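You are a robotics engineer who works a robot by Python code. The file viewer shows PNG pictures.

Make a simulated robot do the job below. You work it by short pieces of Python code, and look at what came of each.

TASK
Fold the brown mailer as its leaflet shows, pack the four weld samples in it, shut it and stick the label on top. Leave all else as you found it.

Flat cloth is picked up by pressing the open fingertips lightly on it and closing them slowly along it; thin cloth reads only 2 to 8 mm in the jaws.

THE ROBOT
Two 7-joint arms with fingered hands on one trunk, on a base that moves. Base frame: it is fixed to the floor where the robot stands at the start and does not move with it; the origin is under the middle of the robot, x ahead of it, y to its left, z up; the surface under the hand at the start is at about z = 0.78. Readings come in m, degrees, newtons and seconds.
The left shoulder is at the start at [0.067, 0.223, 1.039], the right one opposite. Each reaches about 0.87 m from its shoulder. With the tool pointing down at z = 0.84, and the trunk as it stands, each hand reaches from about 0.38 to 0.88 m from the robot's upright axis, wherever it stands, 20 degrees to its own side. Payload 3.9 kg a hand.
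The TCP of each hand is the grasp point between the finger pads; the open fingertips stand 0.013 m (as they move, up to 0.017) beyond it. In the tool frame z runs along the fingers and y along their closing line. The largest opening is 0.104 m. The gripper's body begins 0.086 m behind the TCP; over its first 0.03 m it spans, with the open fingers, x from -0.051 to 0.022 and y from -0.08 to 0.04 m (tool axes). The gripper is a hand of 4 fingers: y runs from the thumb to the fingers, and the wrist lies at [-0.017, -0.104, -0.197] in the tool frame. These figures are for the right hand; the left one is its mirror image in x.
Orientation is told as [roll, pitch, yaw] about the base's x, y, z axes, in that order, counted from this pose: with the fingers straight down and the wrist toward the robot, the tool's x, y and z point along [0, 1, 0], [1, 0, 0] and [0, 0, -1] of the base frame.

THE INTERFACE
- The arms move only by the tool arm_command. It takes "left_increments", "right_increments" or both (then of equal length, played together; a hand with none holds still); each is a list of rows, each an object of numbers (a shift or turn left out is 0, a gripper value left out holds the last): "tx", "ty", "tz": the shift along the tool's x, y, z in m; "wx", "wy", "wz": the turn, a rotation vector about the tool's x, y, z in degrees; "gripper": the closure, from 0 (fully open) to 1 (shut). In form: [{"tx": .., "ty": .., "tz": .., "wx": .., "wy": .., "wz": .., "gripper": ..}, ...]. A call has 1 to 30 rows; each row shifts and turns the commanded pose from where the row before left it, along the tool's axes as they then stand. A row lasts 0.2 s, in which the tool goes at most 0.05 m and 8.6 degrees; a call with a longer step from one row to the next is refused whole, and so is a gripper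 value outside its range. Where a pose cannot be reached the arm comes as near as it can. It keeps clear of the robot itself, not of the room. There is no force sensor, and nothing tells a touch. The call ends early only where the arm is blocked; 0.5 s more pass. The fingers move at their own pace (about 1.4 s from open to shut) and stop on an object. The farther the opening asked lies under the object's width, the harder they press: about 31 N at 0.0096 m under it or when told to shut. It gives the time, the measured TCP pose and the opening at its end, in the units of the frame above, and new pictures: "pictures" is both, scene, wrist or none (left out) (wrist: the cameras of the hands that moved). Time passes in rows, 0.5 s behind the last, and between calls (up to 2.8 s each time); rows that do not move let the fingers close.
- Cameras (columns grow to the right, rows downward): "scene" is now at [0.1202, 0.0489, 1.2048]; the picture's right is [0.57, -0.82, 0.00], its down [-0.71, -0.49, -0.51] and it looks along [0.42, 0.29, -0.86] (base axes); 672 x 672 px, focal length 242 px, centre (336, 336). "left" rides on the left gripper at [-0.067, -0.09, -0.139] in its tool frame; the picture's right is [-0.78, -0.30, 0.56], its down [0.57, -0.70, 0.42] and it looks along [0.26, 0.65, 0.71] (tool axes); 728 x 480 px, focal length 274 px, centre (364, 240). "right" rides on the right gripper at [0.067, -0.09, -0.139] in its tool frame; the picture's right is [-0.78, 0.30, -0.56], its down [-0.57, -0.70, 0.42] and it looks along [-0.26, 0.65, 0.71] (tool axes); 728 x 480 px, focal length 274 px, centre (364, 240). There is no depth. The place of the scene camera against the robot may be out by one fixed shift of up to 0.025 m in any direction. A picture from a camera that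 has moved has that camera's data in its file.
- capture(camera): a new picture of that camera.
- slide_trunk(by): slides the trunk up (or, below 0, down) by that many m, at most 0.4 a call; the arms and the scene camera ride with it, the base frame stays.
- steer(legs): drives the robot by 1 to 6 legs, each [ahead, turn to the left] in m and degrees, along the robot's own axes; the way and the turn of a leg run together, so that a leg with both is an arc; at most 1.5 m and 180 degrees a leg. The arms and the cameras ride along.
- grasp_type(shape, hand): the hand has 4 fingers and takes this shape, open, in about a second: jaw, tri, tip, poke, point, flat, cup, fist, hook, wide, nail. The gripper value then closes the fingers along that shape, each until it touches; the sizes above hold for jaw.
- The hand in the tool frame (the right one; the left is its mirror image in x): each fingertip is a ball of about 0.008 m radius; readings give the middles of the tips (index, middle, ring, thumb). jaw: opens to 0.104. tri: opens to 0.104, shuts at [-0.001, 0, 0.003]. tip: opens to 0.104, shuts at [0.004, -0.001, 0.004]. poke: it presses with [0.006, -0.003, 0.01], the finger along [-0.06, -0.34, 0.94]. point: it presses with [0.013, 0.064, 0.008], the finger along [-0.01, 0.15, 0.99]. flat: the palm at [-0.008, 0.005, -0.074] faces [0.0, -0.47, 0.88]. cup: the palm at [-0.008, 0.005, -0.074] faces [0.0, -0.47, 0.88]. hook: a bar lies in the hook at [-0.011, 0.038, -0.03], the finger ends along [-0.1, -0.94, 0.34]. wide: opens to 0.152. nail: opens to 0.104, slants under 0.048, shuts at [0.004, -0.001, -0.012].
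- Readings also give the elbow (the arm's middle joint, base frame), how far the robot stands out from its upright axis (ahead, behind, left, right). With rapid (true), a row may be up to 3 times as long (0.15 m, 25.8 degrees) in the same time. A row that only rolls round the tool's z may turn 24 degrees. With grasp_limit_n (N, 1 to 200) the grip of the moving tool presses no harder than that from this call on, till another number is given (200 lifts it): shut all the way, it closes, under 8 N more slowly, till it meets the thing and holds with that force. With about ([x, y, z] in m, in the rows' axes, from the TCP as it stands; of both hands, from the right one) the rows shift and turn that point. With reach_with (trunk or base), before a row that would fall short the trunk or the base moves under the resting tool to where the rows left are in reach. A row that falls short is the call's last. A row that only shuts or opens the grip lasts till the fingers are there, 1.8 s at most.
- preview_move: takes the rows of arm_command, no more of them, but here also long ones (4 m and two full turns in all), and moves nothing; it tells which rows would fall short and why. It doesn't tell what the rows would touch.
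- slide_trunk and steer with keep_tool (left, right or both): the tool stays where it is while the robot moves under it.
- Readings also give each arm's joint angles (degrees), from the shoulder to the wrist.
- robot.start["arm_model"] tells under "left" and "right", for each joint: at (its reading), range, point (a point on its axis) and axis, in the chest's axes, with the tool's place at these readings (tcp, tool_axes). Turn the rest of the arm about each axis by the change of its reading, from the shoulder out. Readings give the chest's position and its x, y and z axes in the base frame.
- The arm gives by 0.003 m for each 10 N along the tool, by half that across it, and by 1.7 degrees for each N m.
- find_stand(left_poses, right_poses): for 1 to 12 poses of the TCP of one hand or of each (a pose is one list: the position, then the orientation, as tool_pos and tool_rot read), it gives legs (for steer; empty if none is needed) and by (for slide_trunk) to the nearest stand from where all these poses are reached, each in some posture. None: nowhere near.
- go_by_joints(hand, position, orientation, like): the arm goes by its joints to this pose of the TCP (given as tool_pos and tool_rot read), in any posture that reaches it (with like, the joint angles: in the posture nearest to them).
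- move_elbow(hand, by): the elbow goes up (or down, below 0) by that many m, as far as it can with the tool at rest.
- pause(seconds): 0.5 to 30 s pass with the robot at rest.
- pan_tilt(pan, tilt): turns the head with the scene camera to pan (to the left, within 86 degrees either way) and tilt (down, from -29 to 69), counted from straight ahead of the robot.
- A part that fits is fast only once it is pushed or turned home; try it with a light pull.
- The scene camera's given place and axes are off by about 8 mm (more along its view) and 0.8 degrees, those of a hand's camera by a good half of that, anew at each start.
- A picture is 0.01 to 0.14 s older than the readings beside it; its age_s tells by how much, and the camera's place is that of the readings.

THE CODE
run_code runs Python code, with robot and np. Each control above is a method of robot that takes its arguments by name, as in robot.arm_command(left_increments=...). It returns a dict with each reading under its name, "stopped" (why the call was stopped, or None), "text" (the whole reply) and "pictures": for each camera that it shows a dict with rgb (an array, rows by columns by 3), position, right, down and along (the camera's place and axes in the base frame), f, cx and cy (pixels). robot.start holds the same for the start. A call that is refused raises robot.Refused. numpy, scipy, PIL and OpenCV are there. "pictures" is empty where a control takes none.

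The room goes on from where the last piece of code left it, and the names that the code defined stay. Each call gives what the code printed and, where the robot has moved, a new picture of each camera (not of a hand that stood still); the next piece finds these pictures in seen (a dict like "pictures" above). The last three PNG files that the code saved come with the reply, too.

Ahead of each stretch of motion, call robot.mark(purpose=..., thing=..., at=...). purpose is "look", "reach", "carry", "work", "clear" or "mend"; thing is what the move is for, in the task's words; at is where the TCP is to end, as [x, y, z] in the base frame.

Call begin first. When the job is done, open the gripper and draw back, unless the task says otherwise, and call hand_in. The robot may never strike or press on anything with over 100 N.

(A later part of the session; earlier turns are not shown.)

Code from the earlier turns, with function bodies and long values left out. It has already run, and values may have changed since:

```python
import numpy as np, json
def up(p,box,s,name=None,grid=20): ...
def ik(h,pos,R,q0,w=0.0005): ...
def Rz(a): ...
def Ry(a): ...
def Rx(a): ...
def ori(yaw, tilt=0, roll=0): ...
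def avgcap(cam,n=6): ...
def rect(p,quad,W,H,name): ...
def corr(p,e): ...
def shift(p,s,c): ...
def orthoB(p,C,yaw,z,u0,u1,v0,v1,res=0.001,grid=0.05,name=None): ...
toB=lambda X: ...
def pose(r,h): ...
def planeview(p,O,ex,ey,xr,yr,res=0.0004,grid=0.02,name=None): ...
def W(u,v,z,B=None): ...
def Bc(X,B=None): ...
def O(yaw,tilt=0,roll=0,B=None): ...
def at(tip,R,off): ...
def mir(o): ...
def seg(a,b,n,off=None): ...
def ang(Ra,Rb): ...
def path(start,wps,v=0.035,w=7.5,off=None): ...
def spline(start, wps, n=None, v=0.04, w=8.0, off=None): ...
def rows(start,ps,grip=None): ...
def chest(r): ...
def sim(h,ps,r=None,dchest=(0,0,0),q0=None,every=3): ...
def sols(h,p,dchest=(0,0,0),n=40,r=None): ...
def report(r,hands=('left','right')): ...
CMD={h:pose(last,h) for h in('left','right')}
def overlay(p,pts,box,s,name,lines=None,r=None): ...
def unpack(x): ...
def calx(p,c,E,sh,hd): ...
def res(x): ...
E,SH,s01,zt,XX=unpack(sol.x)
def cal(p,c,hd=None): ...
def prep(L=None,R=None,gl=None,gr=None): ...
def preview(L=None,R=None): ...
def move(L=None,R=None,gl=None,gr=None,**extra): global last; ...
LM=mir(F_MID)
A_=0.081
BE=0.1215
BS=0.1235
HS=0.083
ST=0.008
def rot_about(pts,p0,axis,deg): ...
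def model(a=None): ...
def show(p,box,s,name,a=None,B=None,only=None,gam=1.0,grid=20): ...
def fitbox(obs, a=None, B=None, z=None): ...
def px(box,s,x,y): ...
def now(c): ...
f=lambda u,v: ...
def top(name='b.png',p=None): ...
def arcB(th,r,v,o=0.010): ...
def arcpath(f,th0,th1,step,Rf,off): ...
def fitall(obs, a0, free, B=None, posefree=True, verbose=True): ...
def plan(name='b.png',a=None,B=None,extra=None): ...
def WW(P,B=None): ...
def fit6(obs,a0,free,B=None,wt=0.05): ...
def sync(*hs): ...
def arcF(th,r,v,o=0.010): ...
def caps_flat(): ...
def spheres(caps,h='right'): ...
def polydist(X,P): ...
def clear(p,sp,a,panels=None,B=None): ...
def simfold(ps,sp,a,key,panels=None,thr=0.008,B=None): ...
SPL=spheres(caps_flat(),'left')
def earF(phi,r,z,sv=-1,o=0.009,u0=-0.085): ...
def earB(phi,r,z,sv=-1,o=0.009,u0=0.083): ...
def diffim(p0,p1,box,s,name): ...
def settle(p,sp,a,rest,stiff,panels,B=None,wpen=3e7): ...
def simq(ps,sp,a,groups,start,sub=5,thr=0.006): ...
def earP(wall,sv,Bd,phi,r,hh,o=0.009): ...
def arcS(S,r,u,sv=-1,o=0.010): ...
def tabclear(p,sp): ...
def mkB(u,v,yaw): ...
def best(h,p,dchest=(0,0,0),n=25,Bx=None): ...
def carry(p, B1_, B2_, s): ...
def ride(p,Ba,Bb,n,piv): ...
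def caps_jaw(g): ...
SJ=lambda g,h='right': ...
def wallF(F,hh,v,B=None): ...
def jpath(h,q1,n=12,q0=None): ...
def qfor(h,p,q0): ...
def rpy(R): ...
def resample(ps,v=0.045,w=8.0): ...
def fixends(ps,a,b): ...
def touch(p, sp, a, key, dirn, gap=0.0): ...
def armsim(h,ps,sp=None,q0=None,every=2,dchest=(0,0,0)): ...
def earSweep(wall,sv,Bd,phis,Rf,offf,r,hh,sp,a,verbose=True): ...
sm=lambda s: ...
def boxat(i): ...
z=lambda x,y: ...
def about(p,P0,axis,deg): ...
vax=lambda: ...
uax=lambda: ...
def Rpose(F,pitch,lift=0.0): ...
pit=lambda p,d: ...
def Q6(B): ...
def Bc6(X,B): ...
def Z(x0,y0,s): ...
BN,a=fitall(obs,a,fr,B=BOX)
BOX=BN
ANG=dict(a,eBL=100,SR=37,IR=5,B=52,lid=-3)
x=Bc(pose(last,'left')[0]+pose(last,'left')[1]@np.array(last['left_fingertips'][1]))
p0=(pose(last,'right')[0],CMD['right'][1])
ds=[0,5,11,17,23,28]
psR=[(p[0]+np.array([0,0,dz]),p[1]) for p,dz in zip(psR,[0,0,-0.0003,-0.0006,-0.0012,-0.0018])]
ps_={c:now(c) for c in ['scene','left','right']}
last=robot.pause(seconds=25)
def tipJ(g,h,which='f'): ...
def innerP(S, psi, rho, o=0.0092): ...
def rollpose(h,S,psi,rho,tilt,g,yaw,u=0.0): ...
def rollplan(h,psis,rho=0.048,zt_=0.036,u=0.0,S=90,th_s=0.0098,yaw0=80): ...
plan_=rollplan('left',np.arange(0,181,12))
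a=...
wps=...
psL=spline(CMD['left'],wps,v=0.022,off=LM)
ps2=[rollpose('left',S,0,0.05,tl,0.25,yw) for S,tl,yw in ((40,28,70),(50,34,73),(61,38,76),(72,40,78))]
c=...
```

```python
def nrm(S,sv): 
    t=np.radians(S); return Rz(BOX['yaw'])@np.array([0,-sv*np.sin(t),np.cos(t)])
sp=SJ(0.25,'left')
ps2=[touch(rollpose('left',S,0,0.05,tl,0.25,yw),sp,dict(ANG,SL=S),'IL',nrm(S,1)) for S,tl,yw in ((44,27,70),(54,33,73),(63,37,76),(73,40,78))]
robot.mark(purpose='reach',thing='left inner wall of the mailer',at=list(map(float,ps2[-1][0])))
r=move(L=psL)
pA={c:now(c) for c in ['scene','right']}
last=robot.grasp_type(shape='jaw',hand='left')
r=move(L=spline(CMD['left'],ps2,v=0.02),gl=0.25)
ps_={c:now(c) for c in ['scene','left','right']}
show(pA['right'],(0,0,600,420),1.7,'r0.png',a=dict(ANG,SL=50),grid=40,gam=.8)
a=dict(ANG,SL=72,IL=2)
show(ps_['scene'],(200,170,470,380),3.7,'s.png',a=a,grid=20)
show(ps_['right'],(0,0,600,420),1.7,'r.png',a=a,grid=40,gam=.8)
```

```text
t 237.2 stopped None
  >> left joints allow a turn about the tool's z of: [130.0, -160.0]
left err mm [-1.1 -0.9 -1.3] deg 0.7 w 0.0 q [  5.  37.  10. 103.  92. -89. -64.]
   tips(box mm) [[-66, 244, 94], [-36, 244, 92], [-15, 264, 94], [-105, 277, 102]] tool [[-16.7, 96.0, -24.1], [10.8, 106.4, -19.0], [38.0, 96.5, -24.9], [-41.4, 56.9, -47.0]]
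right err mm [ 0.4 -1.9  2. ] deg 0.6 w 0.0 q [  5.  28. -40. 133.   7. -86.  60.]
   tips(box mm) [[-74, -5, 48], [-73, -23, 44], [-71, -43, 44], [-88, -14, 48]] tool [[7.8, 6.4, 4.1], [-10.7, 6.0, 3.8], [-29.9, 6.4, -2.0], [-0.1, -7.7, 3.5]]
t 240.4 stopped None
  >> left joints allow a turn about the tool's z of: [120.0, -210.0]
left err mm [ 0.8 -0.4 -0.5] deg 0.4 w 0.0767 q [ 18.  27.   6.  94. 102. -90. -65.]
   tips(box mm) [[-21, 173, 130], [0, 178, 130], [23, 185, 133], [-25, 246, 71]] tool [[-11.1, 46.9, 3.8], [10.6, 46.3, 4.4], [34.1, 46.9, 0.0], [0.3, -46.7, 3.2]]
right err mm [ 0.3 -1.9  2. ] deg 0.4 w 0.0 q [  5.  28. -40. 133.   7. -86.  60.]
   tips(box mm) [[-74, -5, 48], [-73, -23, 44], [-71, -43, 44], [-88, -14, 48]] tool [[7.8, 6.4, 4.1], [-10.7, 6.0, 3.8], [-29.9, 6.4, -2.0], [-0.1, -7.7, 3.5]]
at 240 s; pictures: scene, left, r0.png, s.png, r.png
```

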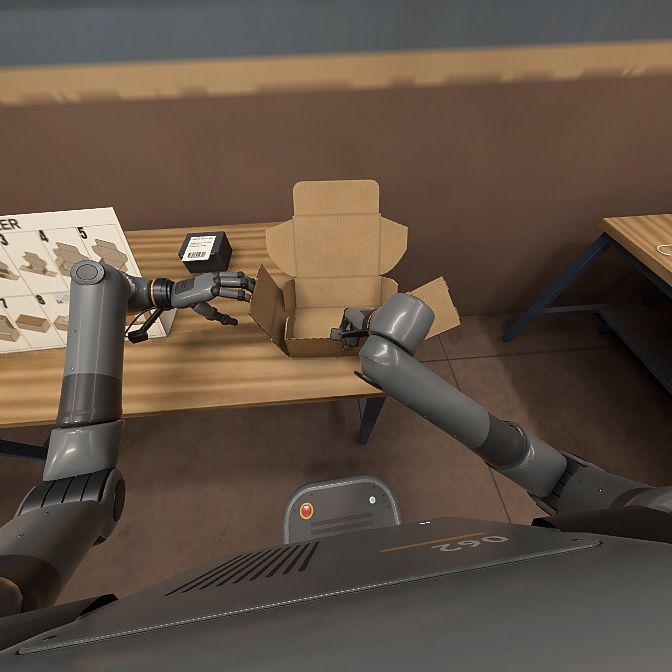

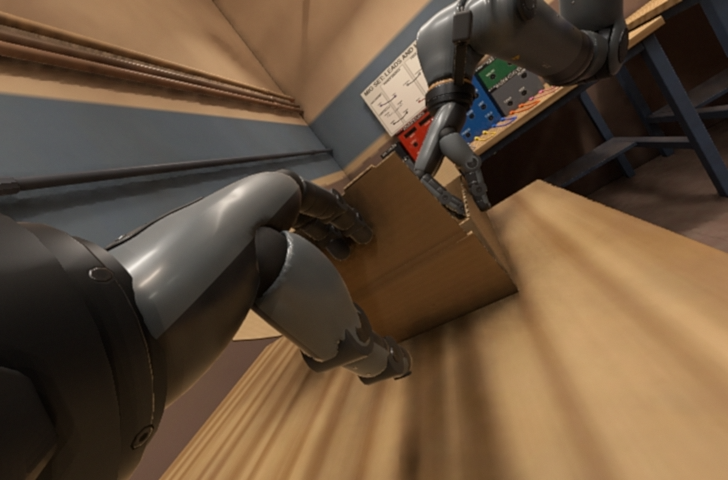

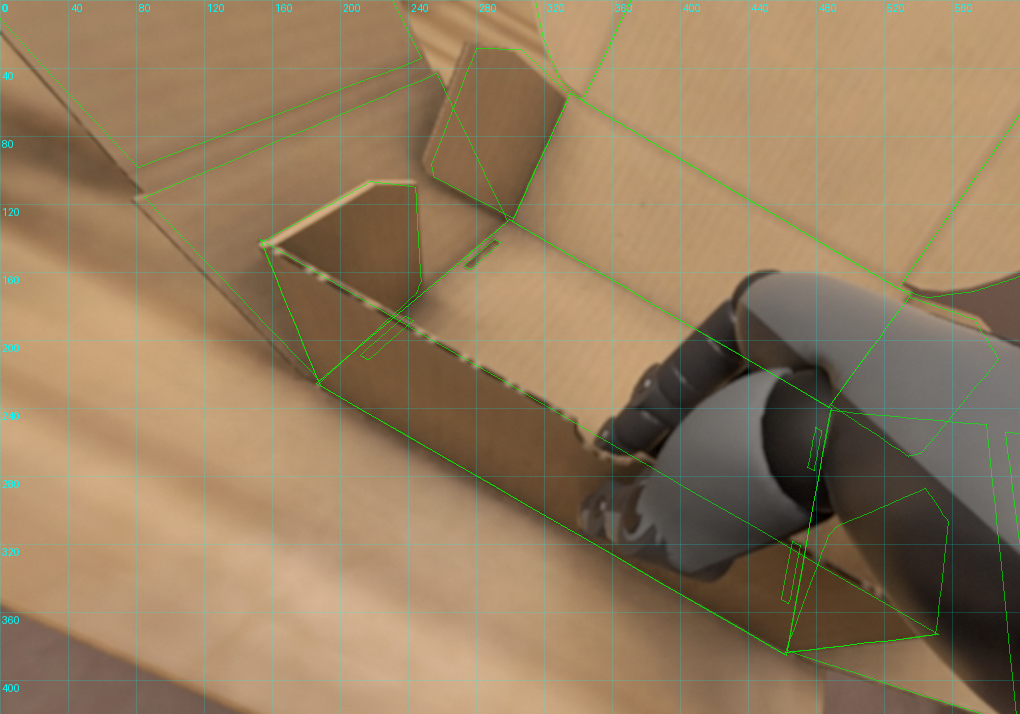

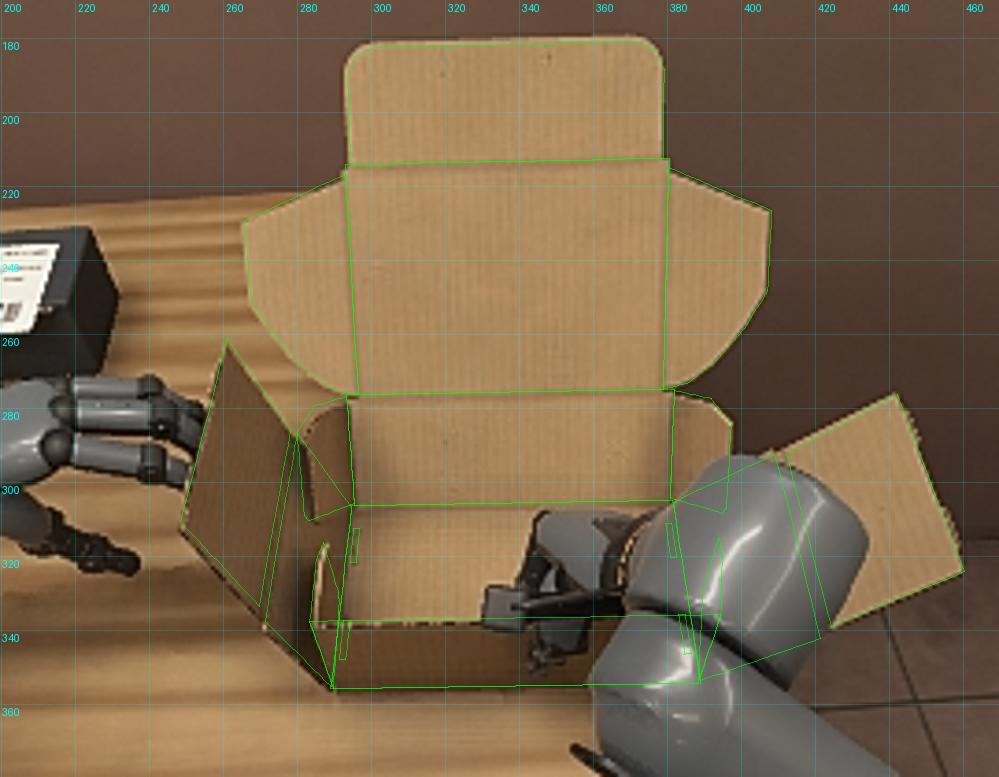

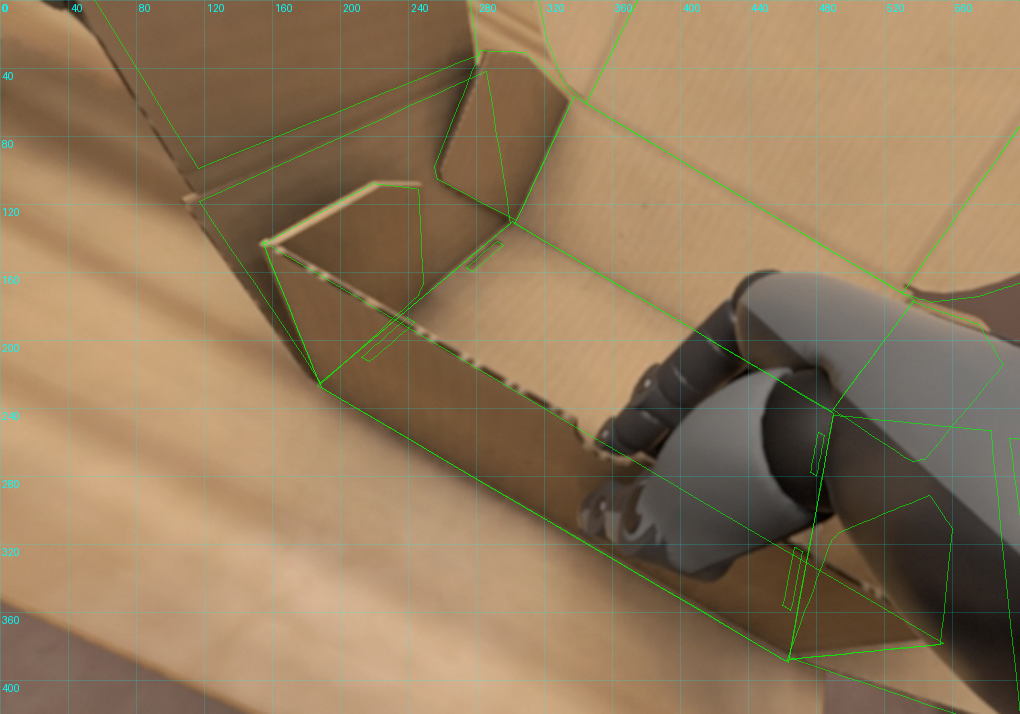

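```python
ANG.update(SL=70,IL=3,eBL=69,eFL=88,eFR=84,B=52,lid=-2)
def earGrip(sv,Bd,phi,r=0.052,hh=0.045,al=22,back=0.0):
    b=np.radians(Bd); t=np.radians(phi); al=np.radians(al)
    h=np.array([np.cos(b),0,np.sin(b)]); n=np.array([-np.sin(b),0,np.cos(b)]); ov=np.array([0,sv,0.])
    e=np.cos(t)*ov+np.sin(t)*n; m=np.sin(t)*ov-np.cos(t)*n
    y=-m; z_=-(np.cos(al)*h+np.sin(al)*e); R=np.c_[np.cross(y,z_),y,z_]
    P=np.array([A_,sv*BE,0])+hh*h+r*e+0.0005*m-back*z_
    return (W(*P),Rz(BOX['yaw'])@R)
g0=earGrip(-1,52,76); gpre=earGrip(-1,52,76,back=0.052)
c0=CMD['right']; l1=(c0[0]+np.array([0,0,0.004]),c0[1]); l2=(c0[0]+np.array([0,0,0.06]),c0[1])
mid=(W(-0.03,-0.075,0.125),seg(l2,gpre,2)[0][1])
psR=[l1,l1]+spline(l1,[l2,mid,gpre],v=0.035)
gr=[0.7]*5+[0.55]
for i,p in enumerate(psR+seg(gpre,g0,3)):
    g=gr[min(i,len(gr)-1)]; c=clear(p,SJ(g),ANG); print(i,np.round(Bc(p[0])*1000),{k:(int(d*1000),str(w)) for k,(d,w) in c.items() if d<0.016})
ups=[earGrip(-1,Bd,76+15*min(1,(Bd-52)/20)) for Bd in np.linspace(52,90,8)]
for p,Bd in zip(ups,np.linspace(52,90,8)):
    c=clear(p,SJ(1),dict(ANG,B=Bd,eBR=76+15*min(1,(Bd-52)/20))); print(round(Bd),{k:(int(d*1000),str(w)) for k,(d,w) in c.items() if d<0.02})
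armsim('right',psR+[g0]+ups,every=3)
preview(R=psR+seg(gpre,g0,2)+ups[1:])
```

```text
0 [-80. -12.  53.] {'F': (13, 'th')}
1 [-80. -12.  53.] {'F': (13, 'th')}
2 [-80. -12.  87.] {'F': (13, 'th')}
3 [-80. -13. 111.] {}
4 [-77. -18. 116.] {}
5 [-70. -27. 119.] {}
6 [-61. -40. 122.] {}
7 [-51. -53. 124.] {}
8 [-40. -66. 125.] {}
9 [-28. -77. 125.] {}
10 [-15. -87. 125.] {}
11 [  1. -97. 124.] {}
12 [  19. -108.  123.] {}
13 [  39. -118.  121.] {}
14 [  61. -129.  119.] {'eBR': (14, 'th')}
15 [  84. -139.  116.] {}
16 [  79. -138.  100.] {}
17 [  74. -136.   83.] {}
18 [  69. -135.   66.] {'SR': (13, 'th')}
52 {'B': (16, 'ring'), 'eBR': (-1, 'ring')}
57 {'B': (16, 'ring'), 'eBR': (-1, 'ring')}
63 {'B': (15, 'ring'), 'eBR': (-1, 'ring')}
68 {'B': (15, 'ring'), 'eBR': (-1, 'idx')}
74 {'B': (15, 'ring'), 'eBR': (-1, 'mid')}
79 {'B': (15, 'ring'), 'eBR': (-1, 'idx')}
85 {'B': (15, 'ring'), 'eBR': (-1, 'mid')}
90 {'eFR': (16, 'th2'), 'B': (15, 'ring'), 'eBR': (-1, 'mid')}
right 0 [6, 28, -40, 134, 7, -86, 60] err 0.0 margin 10 wrist [-0.16 -0.18  0.24] leaf 552
right 3 [12, 27, -35, 138, 14, -95, 58] err 0.0 margin 6 wrist [-0.16 -0.18  0.3 ] leaf 570
right 6 [11, 32, -20, 136, 41, -87, 31] err 0.0 margin 8 wrist [-0.11 -0.25  0.3 ] leaf 611
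right 9 [16, 34, -8, 124, 68, -88, 1] err 0.0 margin 20 wrist [-0.04 -0.32  0.3 ] leaf 646
right 12 [29, 34, -6, 101, 85, -97, -28] err 0.0 margin 18 wrist [ 0.05 -0.36  0.29] leaf 664
right 15 [51, 32, -11, 63, 89, -111, -61] err 0.0 margin 4 wrist [ 0.16 -0.39  0.28] leaf 676
right 18 [39, 32, -12, 78, 84, -102, -59] err 0.0 margin 13 wrist [ 0.11 -0.37  0.25] leaf 660
right 21 [23, 34, -12, 105, 68, -89, -50] err 0.0 margin 26 wrist [ 0.03 -0.34  0.26] leaf 643
right 24 [10, 34, -13, 119, 56, -76, -56] err 0.0 margin 25 wrist [-0.04 -0.33  0.23] leaf 647
rows 25 every row is in reach
right fingertips at the last pose, as now bent (base frame): [[0.435, -0.018, 0.819], [0.452, -0.016, 0.826], [0.467, -0.014, 0.839], [0.443, -0.031, 0.823]]
at 240 s; pictures: scene
```

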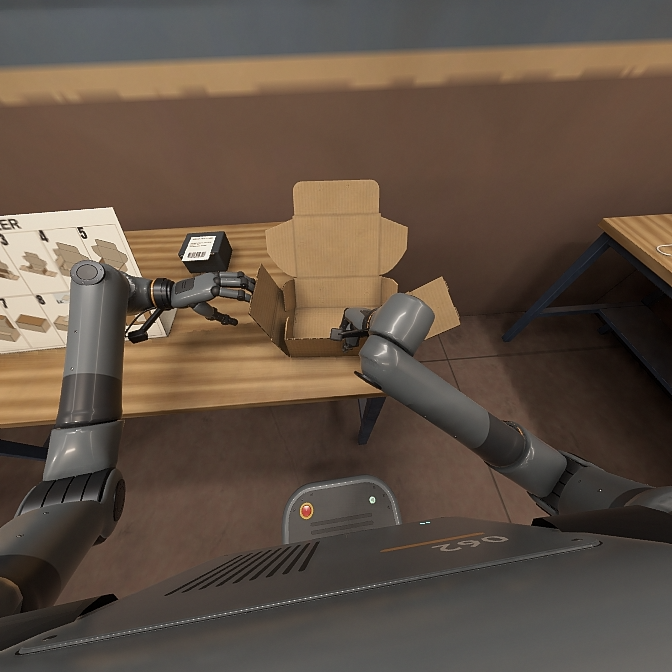

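```python
g0=earGrip(-1,52,80,al=28); gpre=earGrip(-1,52,80,al=28,back=0.052)
mid=(W(-0.03,-0.075,0.125),seg(l2,gpre,2)[0][1])
psR=[l1,l1]+spline(l1,[l2,mid,gpre],v=0.035)
robot.mark(purpose='reach',thing='right back ear, to stand the back wall up',at=list(map(float,g0[0])))
r=move(R=psR,gr=[0.68]*5+[0.5])
ps_={c:now(c) for c in ['scene','left','right']}
a=dict(ANG,F=82,eFL=86)
show(ps_['scene'],(230,170,480,380),4,'s.png',a=a,grid=20)
show(ps_['right'],(100,0,700,480),1.7,'r.png',a=a,grid=40,gam=.8)
```

```text
t 244.1 stopped None
  >> right joints allow a turn about the tool's z of: [250.0, -50.0]
left err mm [ 0.8  0.4 -0.9] deg 0.4 w 0.0768 q [ 18.  27.   6.  94. 102. -90. -65.]
   tips(box mm) [[-21, 174, 130], [1, 178, 130], [23, 186, 133], [-25, 247, 70]] tool [[-11.1, 46.9, 3.8], [10.8, 47.2, 4.4], [34.1, 46.9, 0.0], [0.3, -46.7, 3.2]]
right err mm [-0.8 -1.4 -1.4] deg 0.6 w 0.0503 q [  44.   37.  -13.   76.   90. -103.  -56.]
   tips(box mm) [[62, -105, 118], [83, -101, 114], [103, -98, 113], [80, -171, 110]] tool [[10.0, 33.2, 3.8], [-11.4, 34.6, 4.1], [-31.8, 34.0, 1.4], [0.9, -35.2, 2.8]]
at 244 s; pictures: scene, right, s.png, r.png
```

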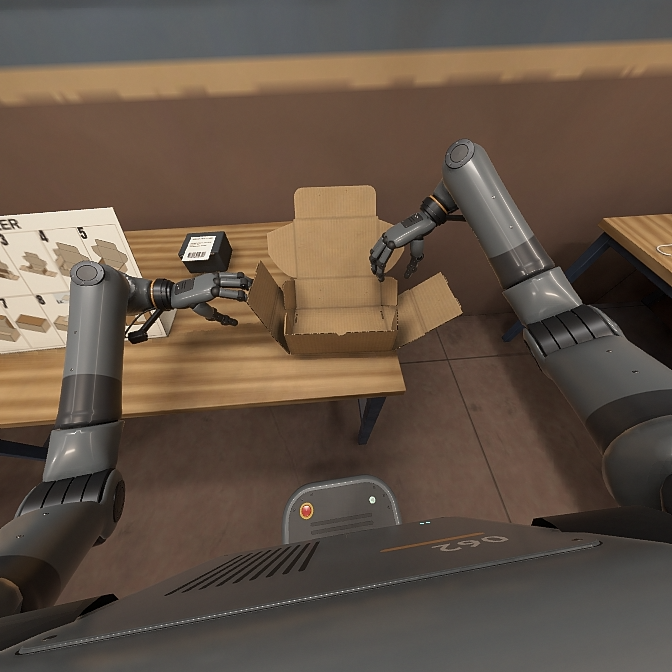

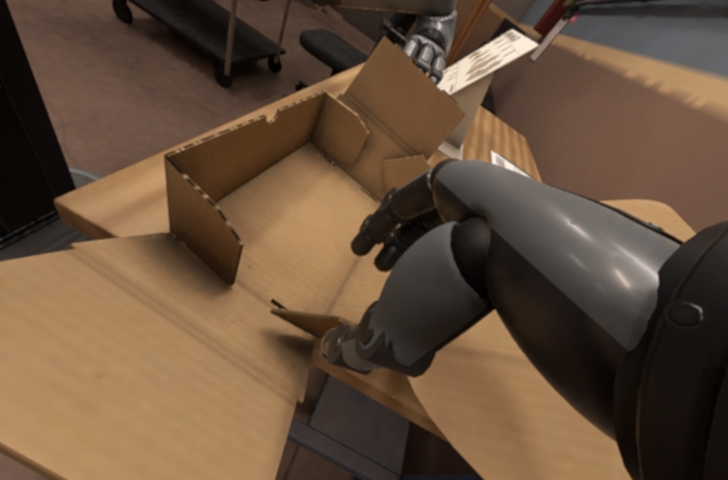

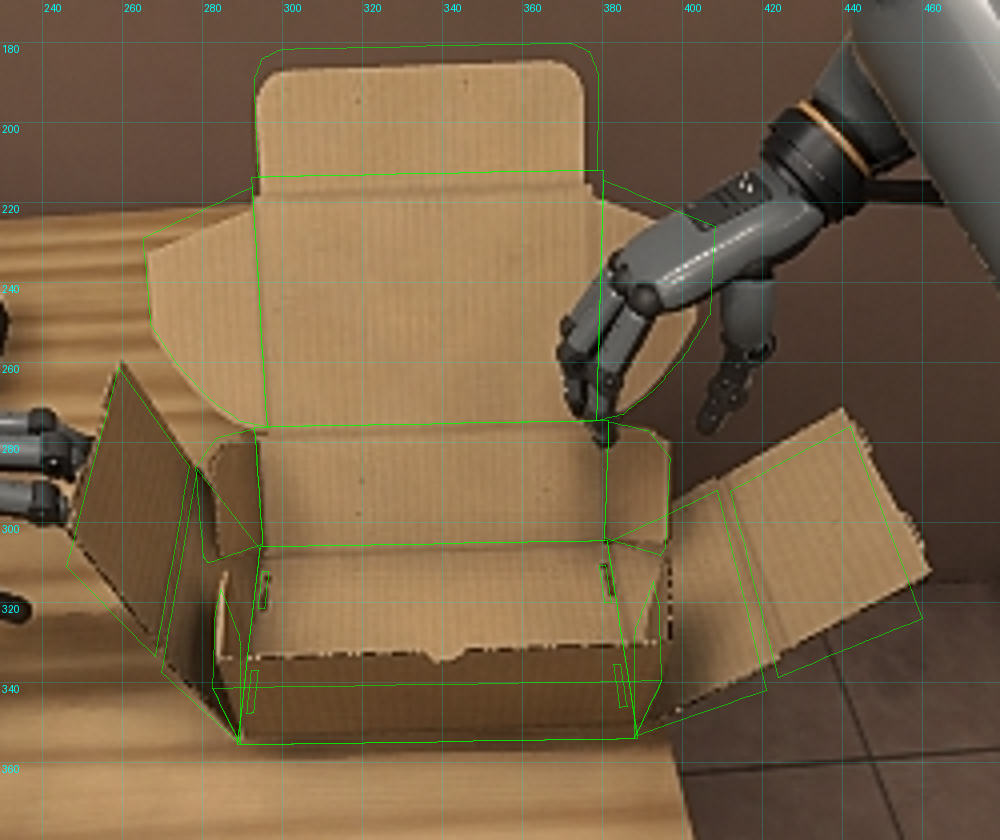

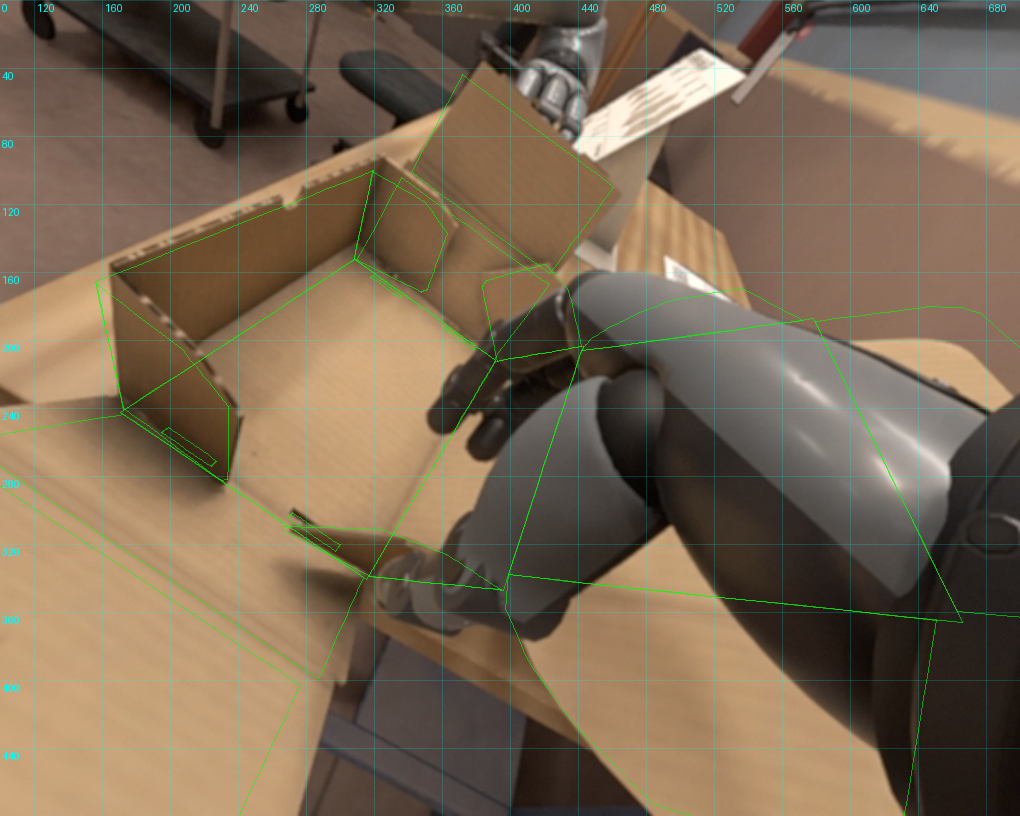

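```python
ps_={c:now(c) for c in ['scene','left','right']}
S_,R_,L_=ps_['scene'],ps_['right'],ps_['left']
up(S_,(230,170,480,380),4,'s.png'); up(R_,(100,0,500,420),2.4,'r.png',grid=40); up(L_,(300,120,560,360),3.5,'l.png',grid=40)
```

```text
at 244 s; pictures: s.png, r.png, l.png
```

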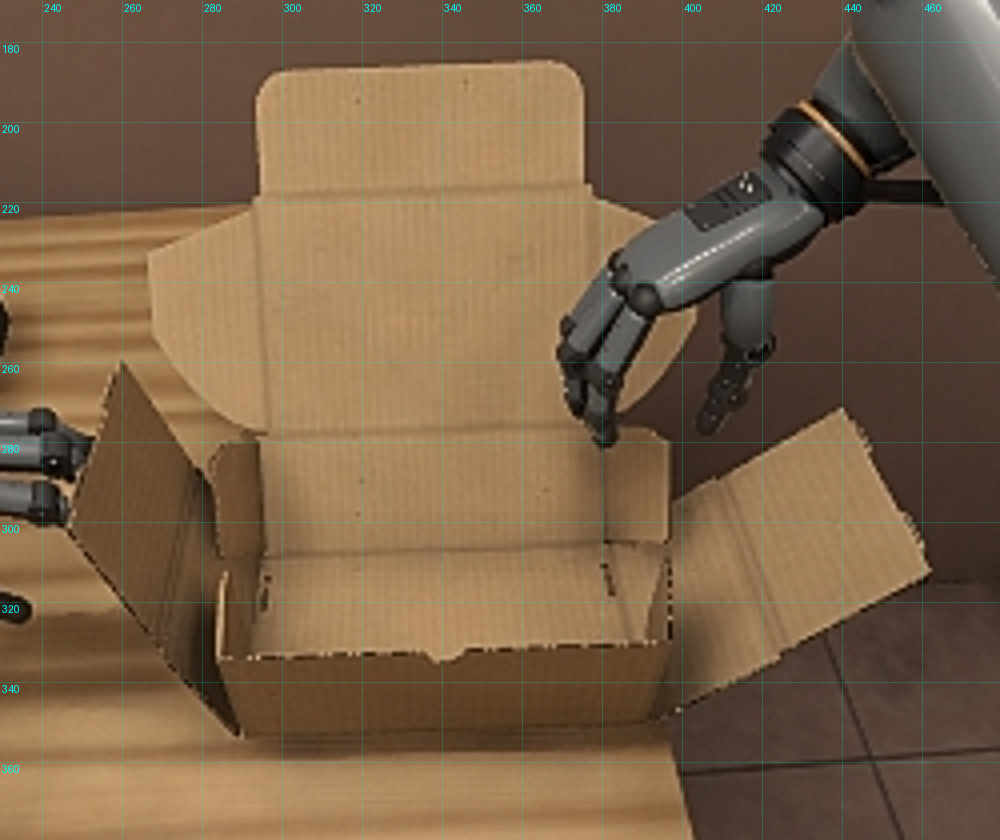

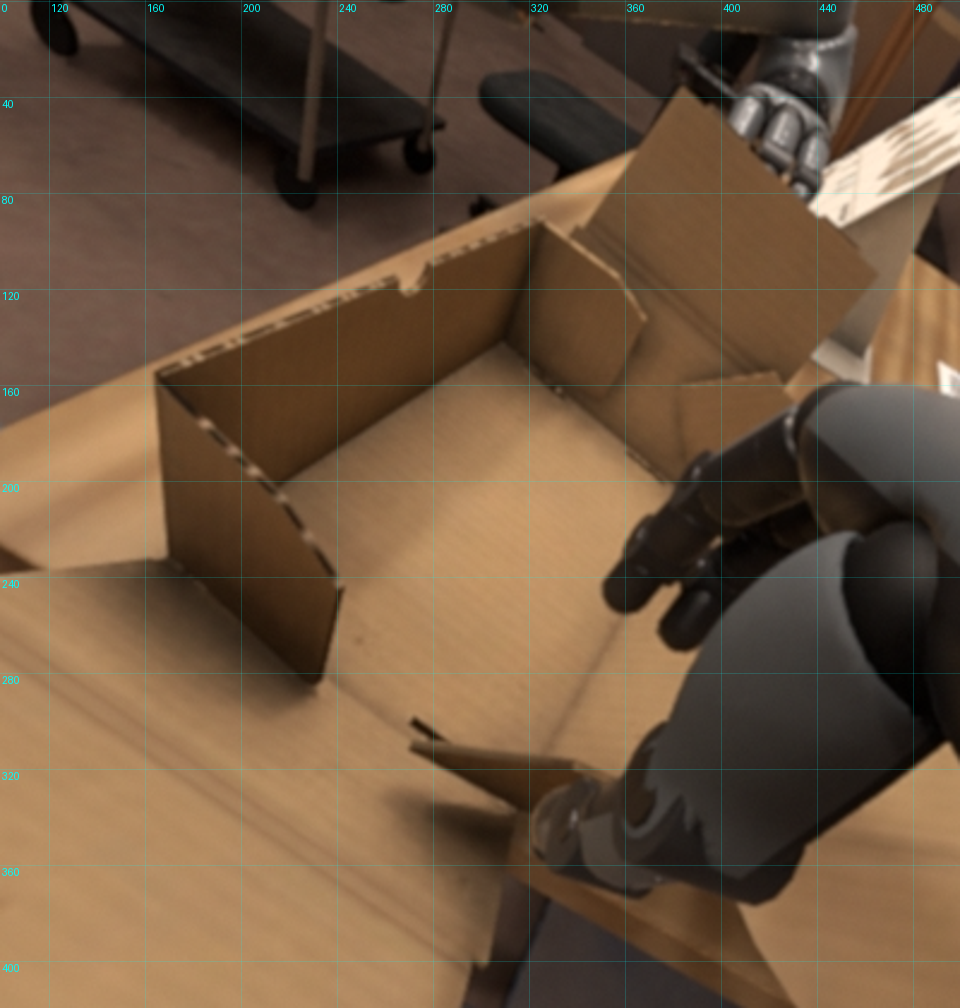

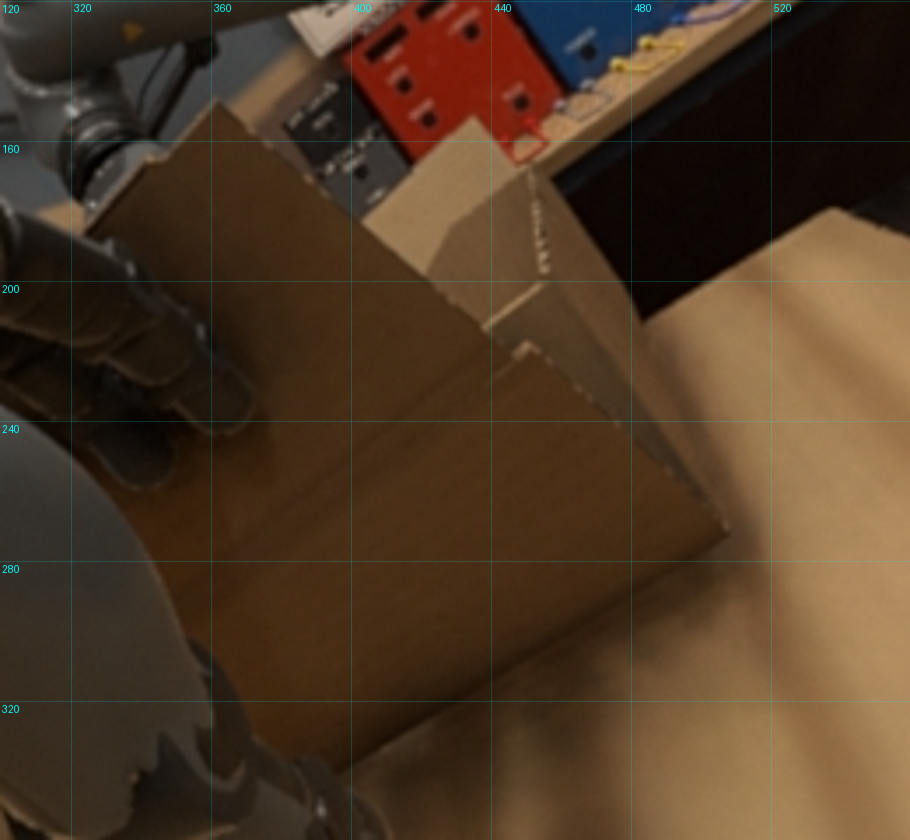

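```python
zs=Z(230,170,4); zr=Z(100,0,2.4); zl=Z(300,120,3.5)
obs=[(S_,zs(253,197),'lid',2),(S_,zs(591,184),'lid',1),(S_,zs(148,255),'dL',5),(S_,zs(842,408),'IR',2),(S_,zs(932,570),'IR',1),(S_,zs(780,659),'SR',1),(S_,zs(670,440),'eBR',3),(S_,zs(666,540),'eBR',1),
(S_,zs(218,659),'F',2),(S_,zs(670,642),'F',1),(S_,zs(607,541),'base',1),(S_,zs(121,361),'IL',2),(S_,zs(67,528),'IL',1),(S_,zs(241,739),'base',3),(S_,zs(225,571),'eFL',3),(S_,zs(668,540),'eFR',3),
(R_,zr(158,375),'F',1),(R_,zr(540,221),'F',2),(R_,zr(505,341),'base',3),(R_,zr(168,557),'base',0),(R_,zr(682,85),'IL',1),(R_,zr(877,272),'IL',2),(R_,zr(645,317),'eFL',3),(R_,zr(341,587),'eFR',3),(R_,zr(578,228),'SL',1),(R_,zr(487,965),'SR',2),(R_,zr(411,746),'eBR',1),(R_,zr(578,765),'eBR',3),
(L_,zl(217,100),'IL',1),(L_,zl(527,342),'SL',1),(L_,zl(729,532),'base',3),(L_,zl(545,283),'F',2),(L_,zl(530,165),'F',1),(L_,zl(473,116),'IR',1)]
fr=['B','lid','F','SR','IR','eBR','eFR','SL','IL','eFL']
B6,a=fit6(obs,dict(ANG,F=85),fr,B=dict(BOX,pitch=4))
print(np.round(Bc(WW(model()['base'],B6)),4))
show(S_,(230,170,480,380),4,'s.png',a=a,B=B6,grid=20)
show(R_,(100,0,700,480),1.7,'r.png',a=a,B=B6,grid=40,gam=.8)
```

```text
box in B0 [ 0.0171 -0.1144  0.0106] -6.47 pitch 5.7 roll -0.5 {'B': 52.6, 'lid': -8.6, 'F': 83.9, 'SR': 38.9, 'IR': 1.3, 'eBR': 69.0, 'eFR': 80.0, 'SL': 74.3, 'IL': -6.7, 'eFL': 84.6} res [ 0.  -0.1 -1.3 -0.3  0.  -0.2  0.8 -1.4  0.5 -0.1 -0.5 -1.  -0.3  0.3
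 -0.7 -0.1 -0.9 -0.2  0.7 -0.9  0.3 -1.3 -1.  -1.2 -0.7  0.2 -0.5 -0.7
 -1.3  0.7 -0.5  3.9  0.1 -0.1  2.1 -1.1 -1.9  0.7 -2.   1.8 -0.2  1.
  1.7  0.3 -0.3  2.1  0.5  0.9 -0.7 -0.2 -0.5 -0.1  2.   2.3 -0.5 -1.1
 -1.7 -1.  -1.5  0.1  2.4  2.3  1.5 -1.8  1.  -3.   1.4 -0.8]
[[-0.0786 -0.128   0.0197]
 [ 0.0826 -0.1238  0.0035]
 [ 0.0759  0.1231  0.0015]
 [-0.0852  0.1189  0.0177]]
at 244 s; pictures: s.png, r.png
```

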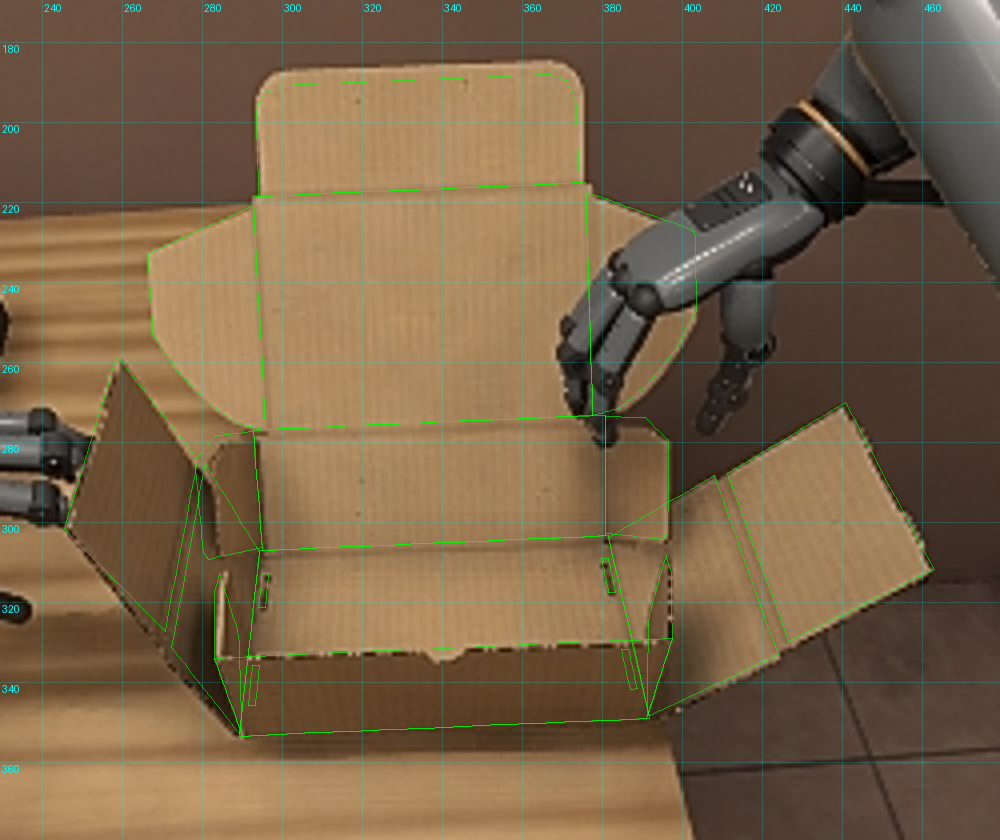

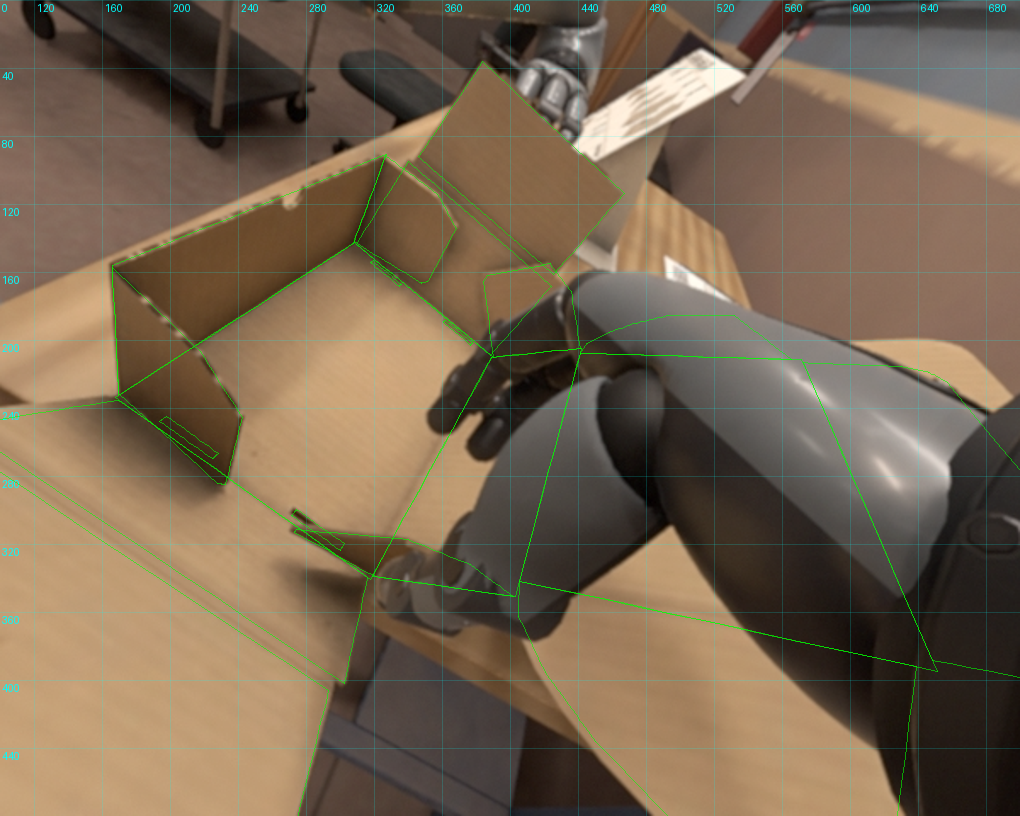

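```python
cb=WW(model()['base'],B6); mid_=(cb[1]+cb[2])/2; mid_[2]=zt
BOX={'C':mid_-Rz(B6['yaw'])@np.array([A_,0,0]),'yaw':B6['yaw']}
ANG=dict(ANG,**a)
g0=earGrip(-1,46,76,r=0.05,hh=0.046,al=32)
ps=path(CMD['right'],[g0],v=0.02)
for p in ps: print({k:(int(d*1000),str(w)) for k,(d,w) in clear(p,SJ(0.5),dict(ANG,B=46)).items() if d<0.016})
r=move(R=ps+[g0],gr=[0.5,0.55,0.62,1.0][-(len(ps)+1):] if len(ps)<=3 else [0.5]*(len(ps)-2)+[0.55,0.62,1.0])
ps_={c:now(c) for c in ['scene','left','right']}
a=dict(ANG,eBR=78)
show(ps_['scene'],(230,170,480,380),4,'s.png',a=a,B=B6,grid=20)
show(ps_['right'],(100,0,700,480),1.7,'r.png',a=a,B=B6,grid=40,gam=.8)
```

```text
{'eBR': (11, 'th')}
{'eBR': (15, 'th')}
{'SR': (10, 'th')}
t 247.2 stopped None
  >> right joints allow a turn about the tool's z of: [150.0, -30.0]
left err mm [ 0.7 -0.1 -0.6] deg 0.5 w 0.0769 q [ 18.  27.   6.  94. 102. -90. -65.]
   tips(box mm) [[-15, 177, 131], [7, 180, 130], [29, 187, 133], [-17, 249, 70]] tool [[-11.1, 46.9, 3.8], [10.8, 47.2, 4.4], [34.1, 46.9, 0.0], [0.3, -46.7, 3.2]]
right err mm [ 0.4 -1.4 -1.9] deg 0.3 w 0.0042 q [  45.   33.  -15.   66.   90. -103.  -67.]
   tips(box mm) [[70, -130, 64], [87, -126, 61], [107, -123, 60], [81, -151, 59]] tool [[6.8, 6.3, 3.8], [-10.9, 6.6, 3.3], [-30.5, 6.4, -0.3], [-0.3, -16.3, 3.0]]
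at 247 s; pictures: scene, right, s.png, r.png
```

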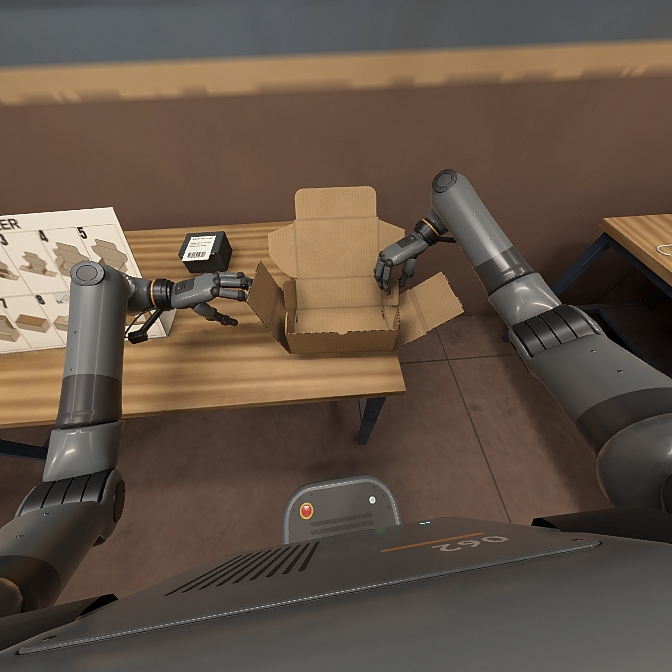

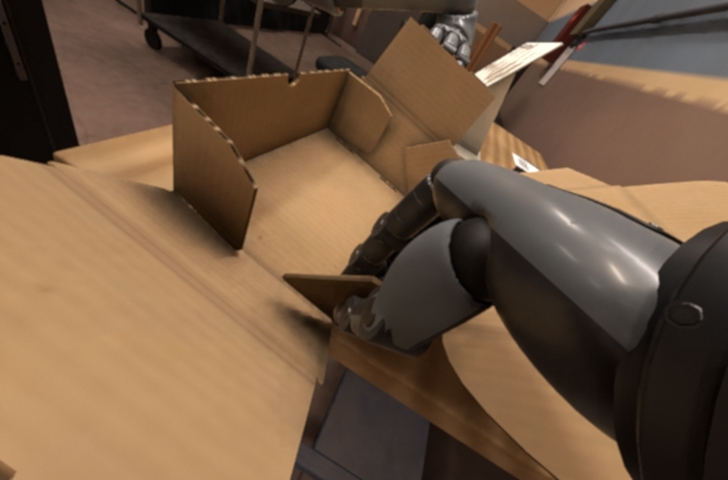

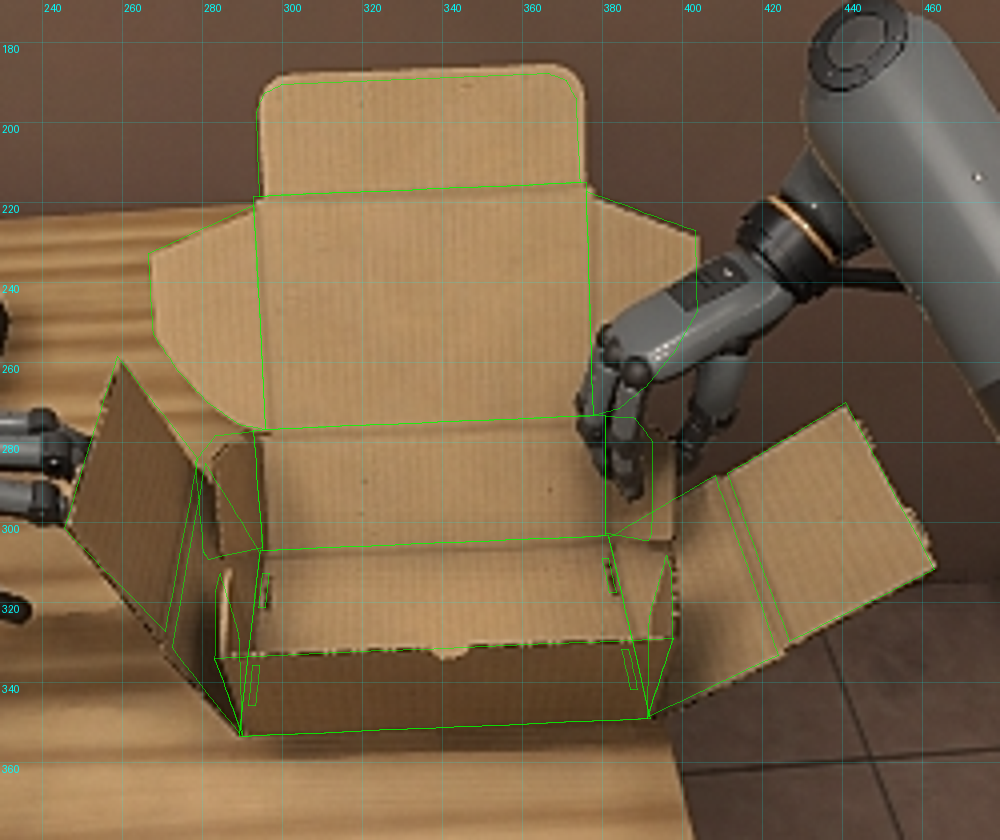

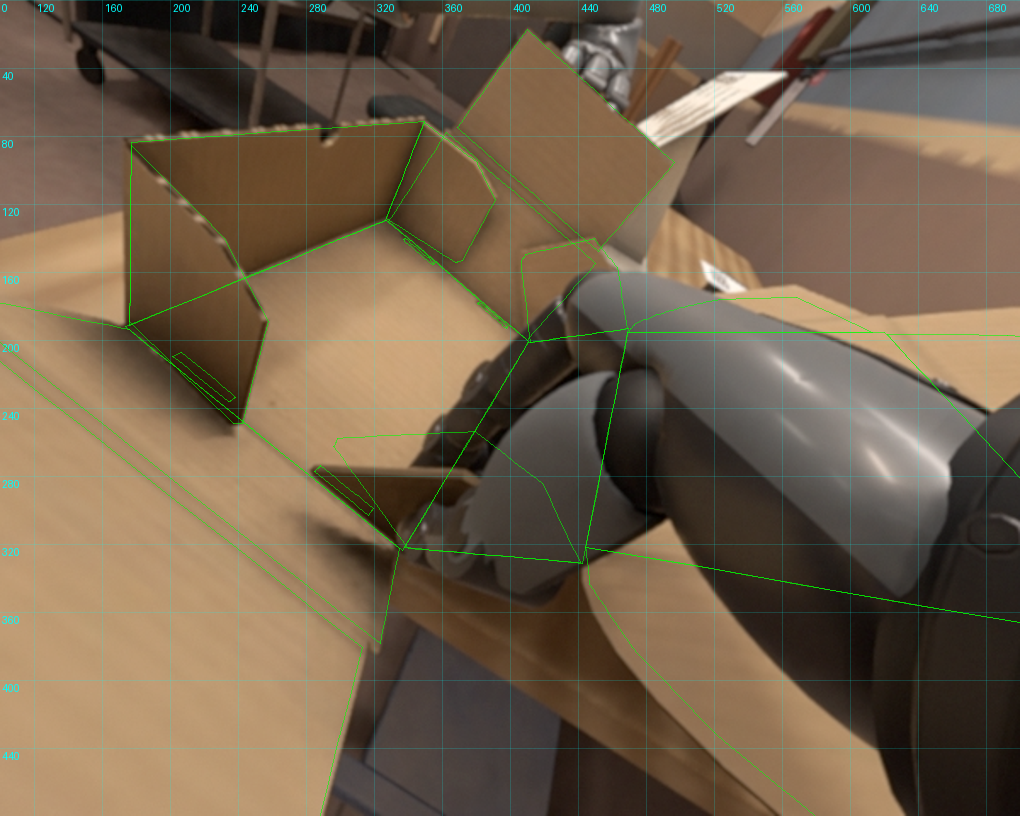

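```python
last=robot.pause(seconds=1); report(last,('right',))
ps_={c:now(c) for c in ['scene','right']}
show(ps_['right'],(200,160,520,420),3,'r.png',a=dict(ANG,eBR=76),B=B6,grid=40,gam=.7,only=['eBR'])
```

```text
t 248.2 stopped None
right err mm [ 0.1 -1.3 -1.7] deg 0.3 w 0.0013 q [  45.   33.  -15.   66.   90. -103.  -67.]
   tips(box mm) [[70, -132, 65], [88, -128, 61], [106, -124, 60], [80, -143, 63]] tool [[7.0, 5.0, 2.5], [-11.5, 4.7, 3.1], [-29.8, 5.3, 0.4], [-0.2, -8.0, 0.7]]
at 248 s; pictures: scene, right, r.png
```

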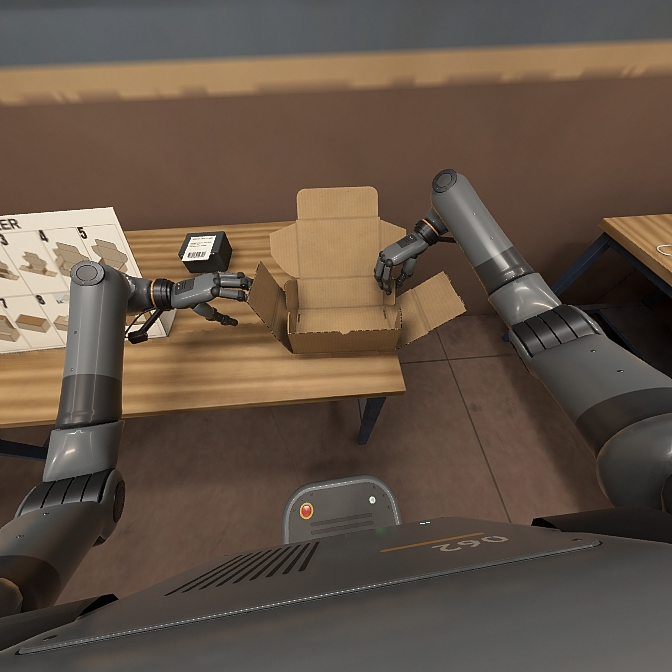

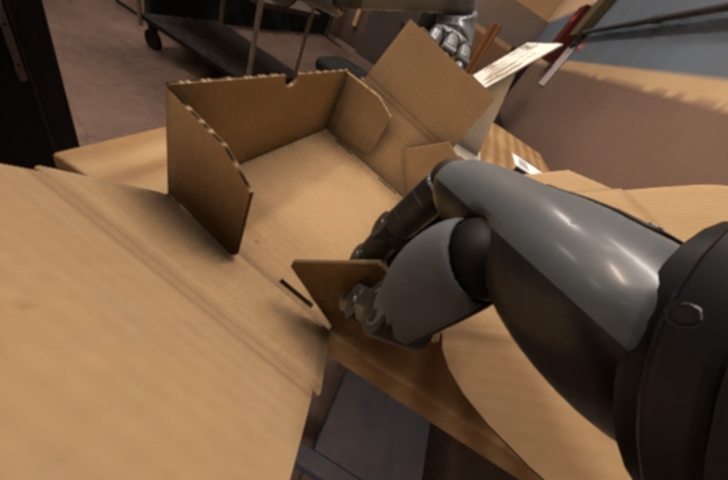

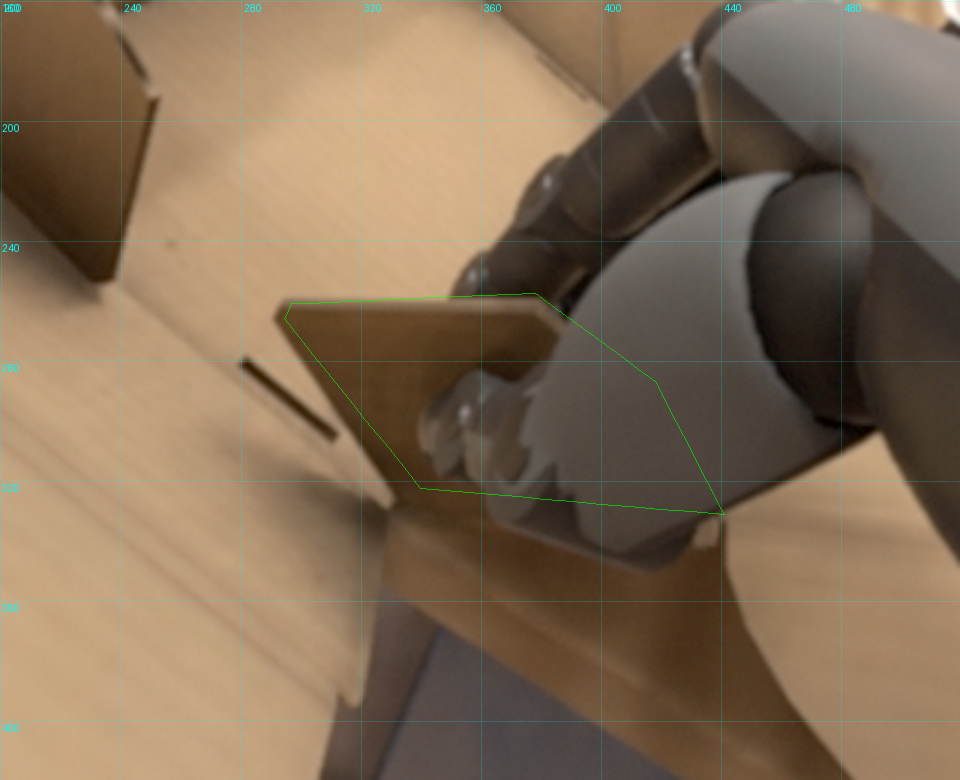

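```python
ps_={c:now(c) for c in ['scene','left','right']}
S_,R_,L_=ps_['scene'],ps_['right'],ps_['left']
up(S_,(230,170,480,380),4,'s.png'); up(R_,(100,0,520,420),2.4,'r.png',grid=40); up(L_,(300,120,560,360),3.5,'l.png',grid=40)
```

```text
at 248 s; pictures: s.png, r.png, l.png
```

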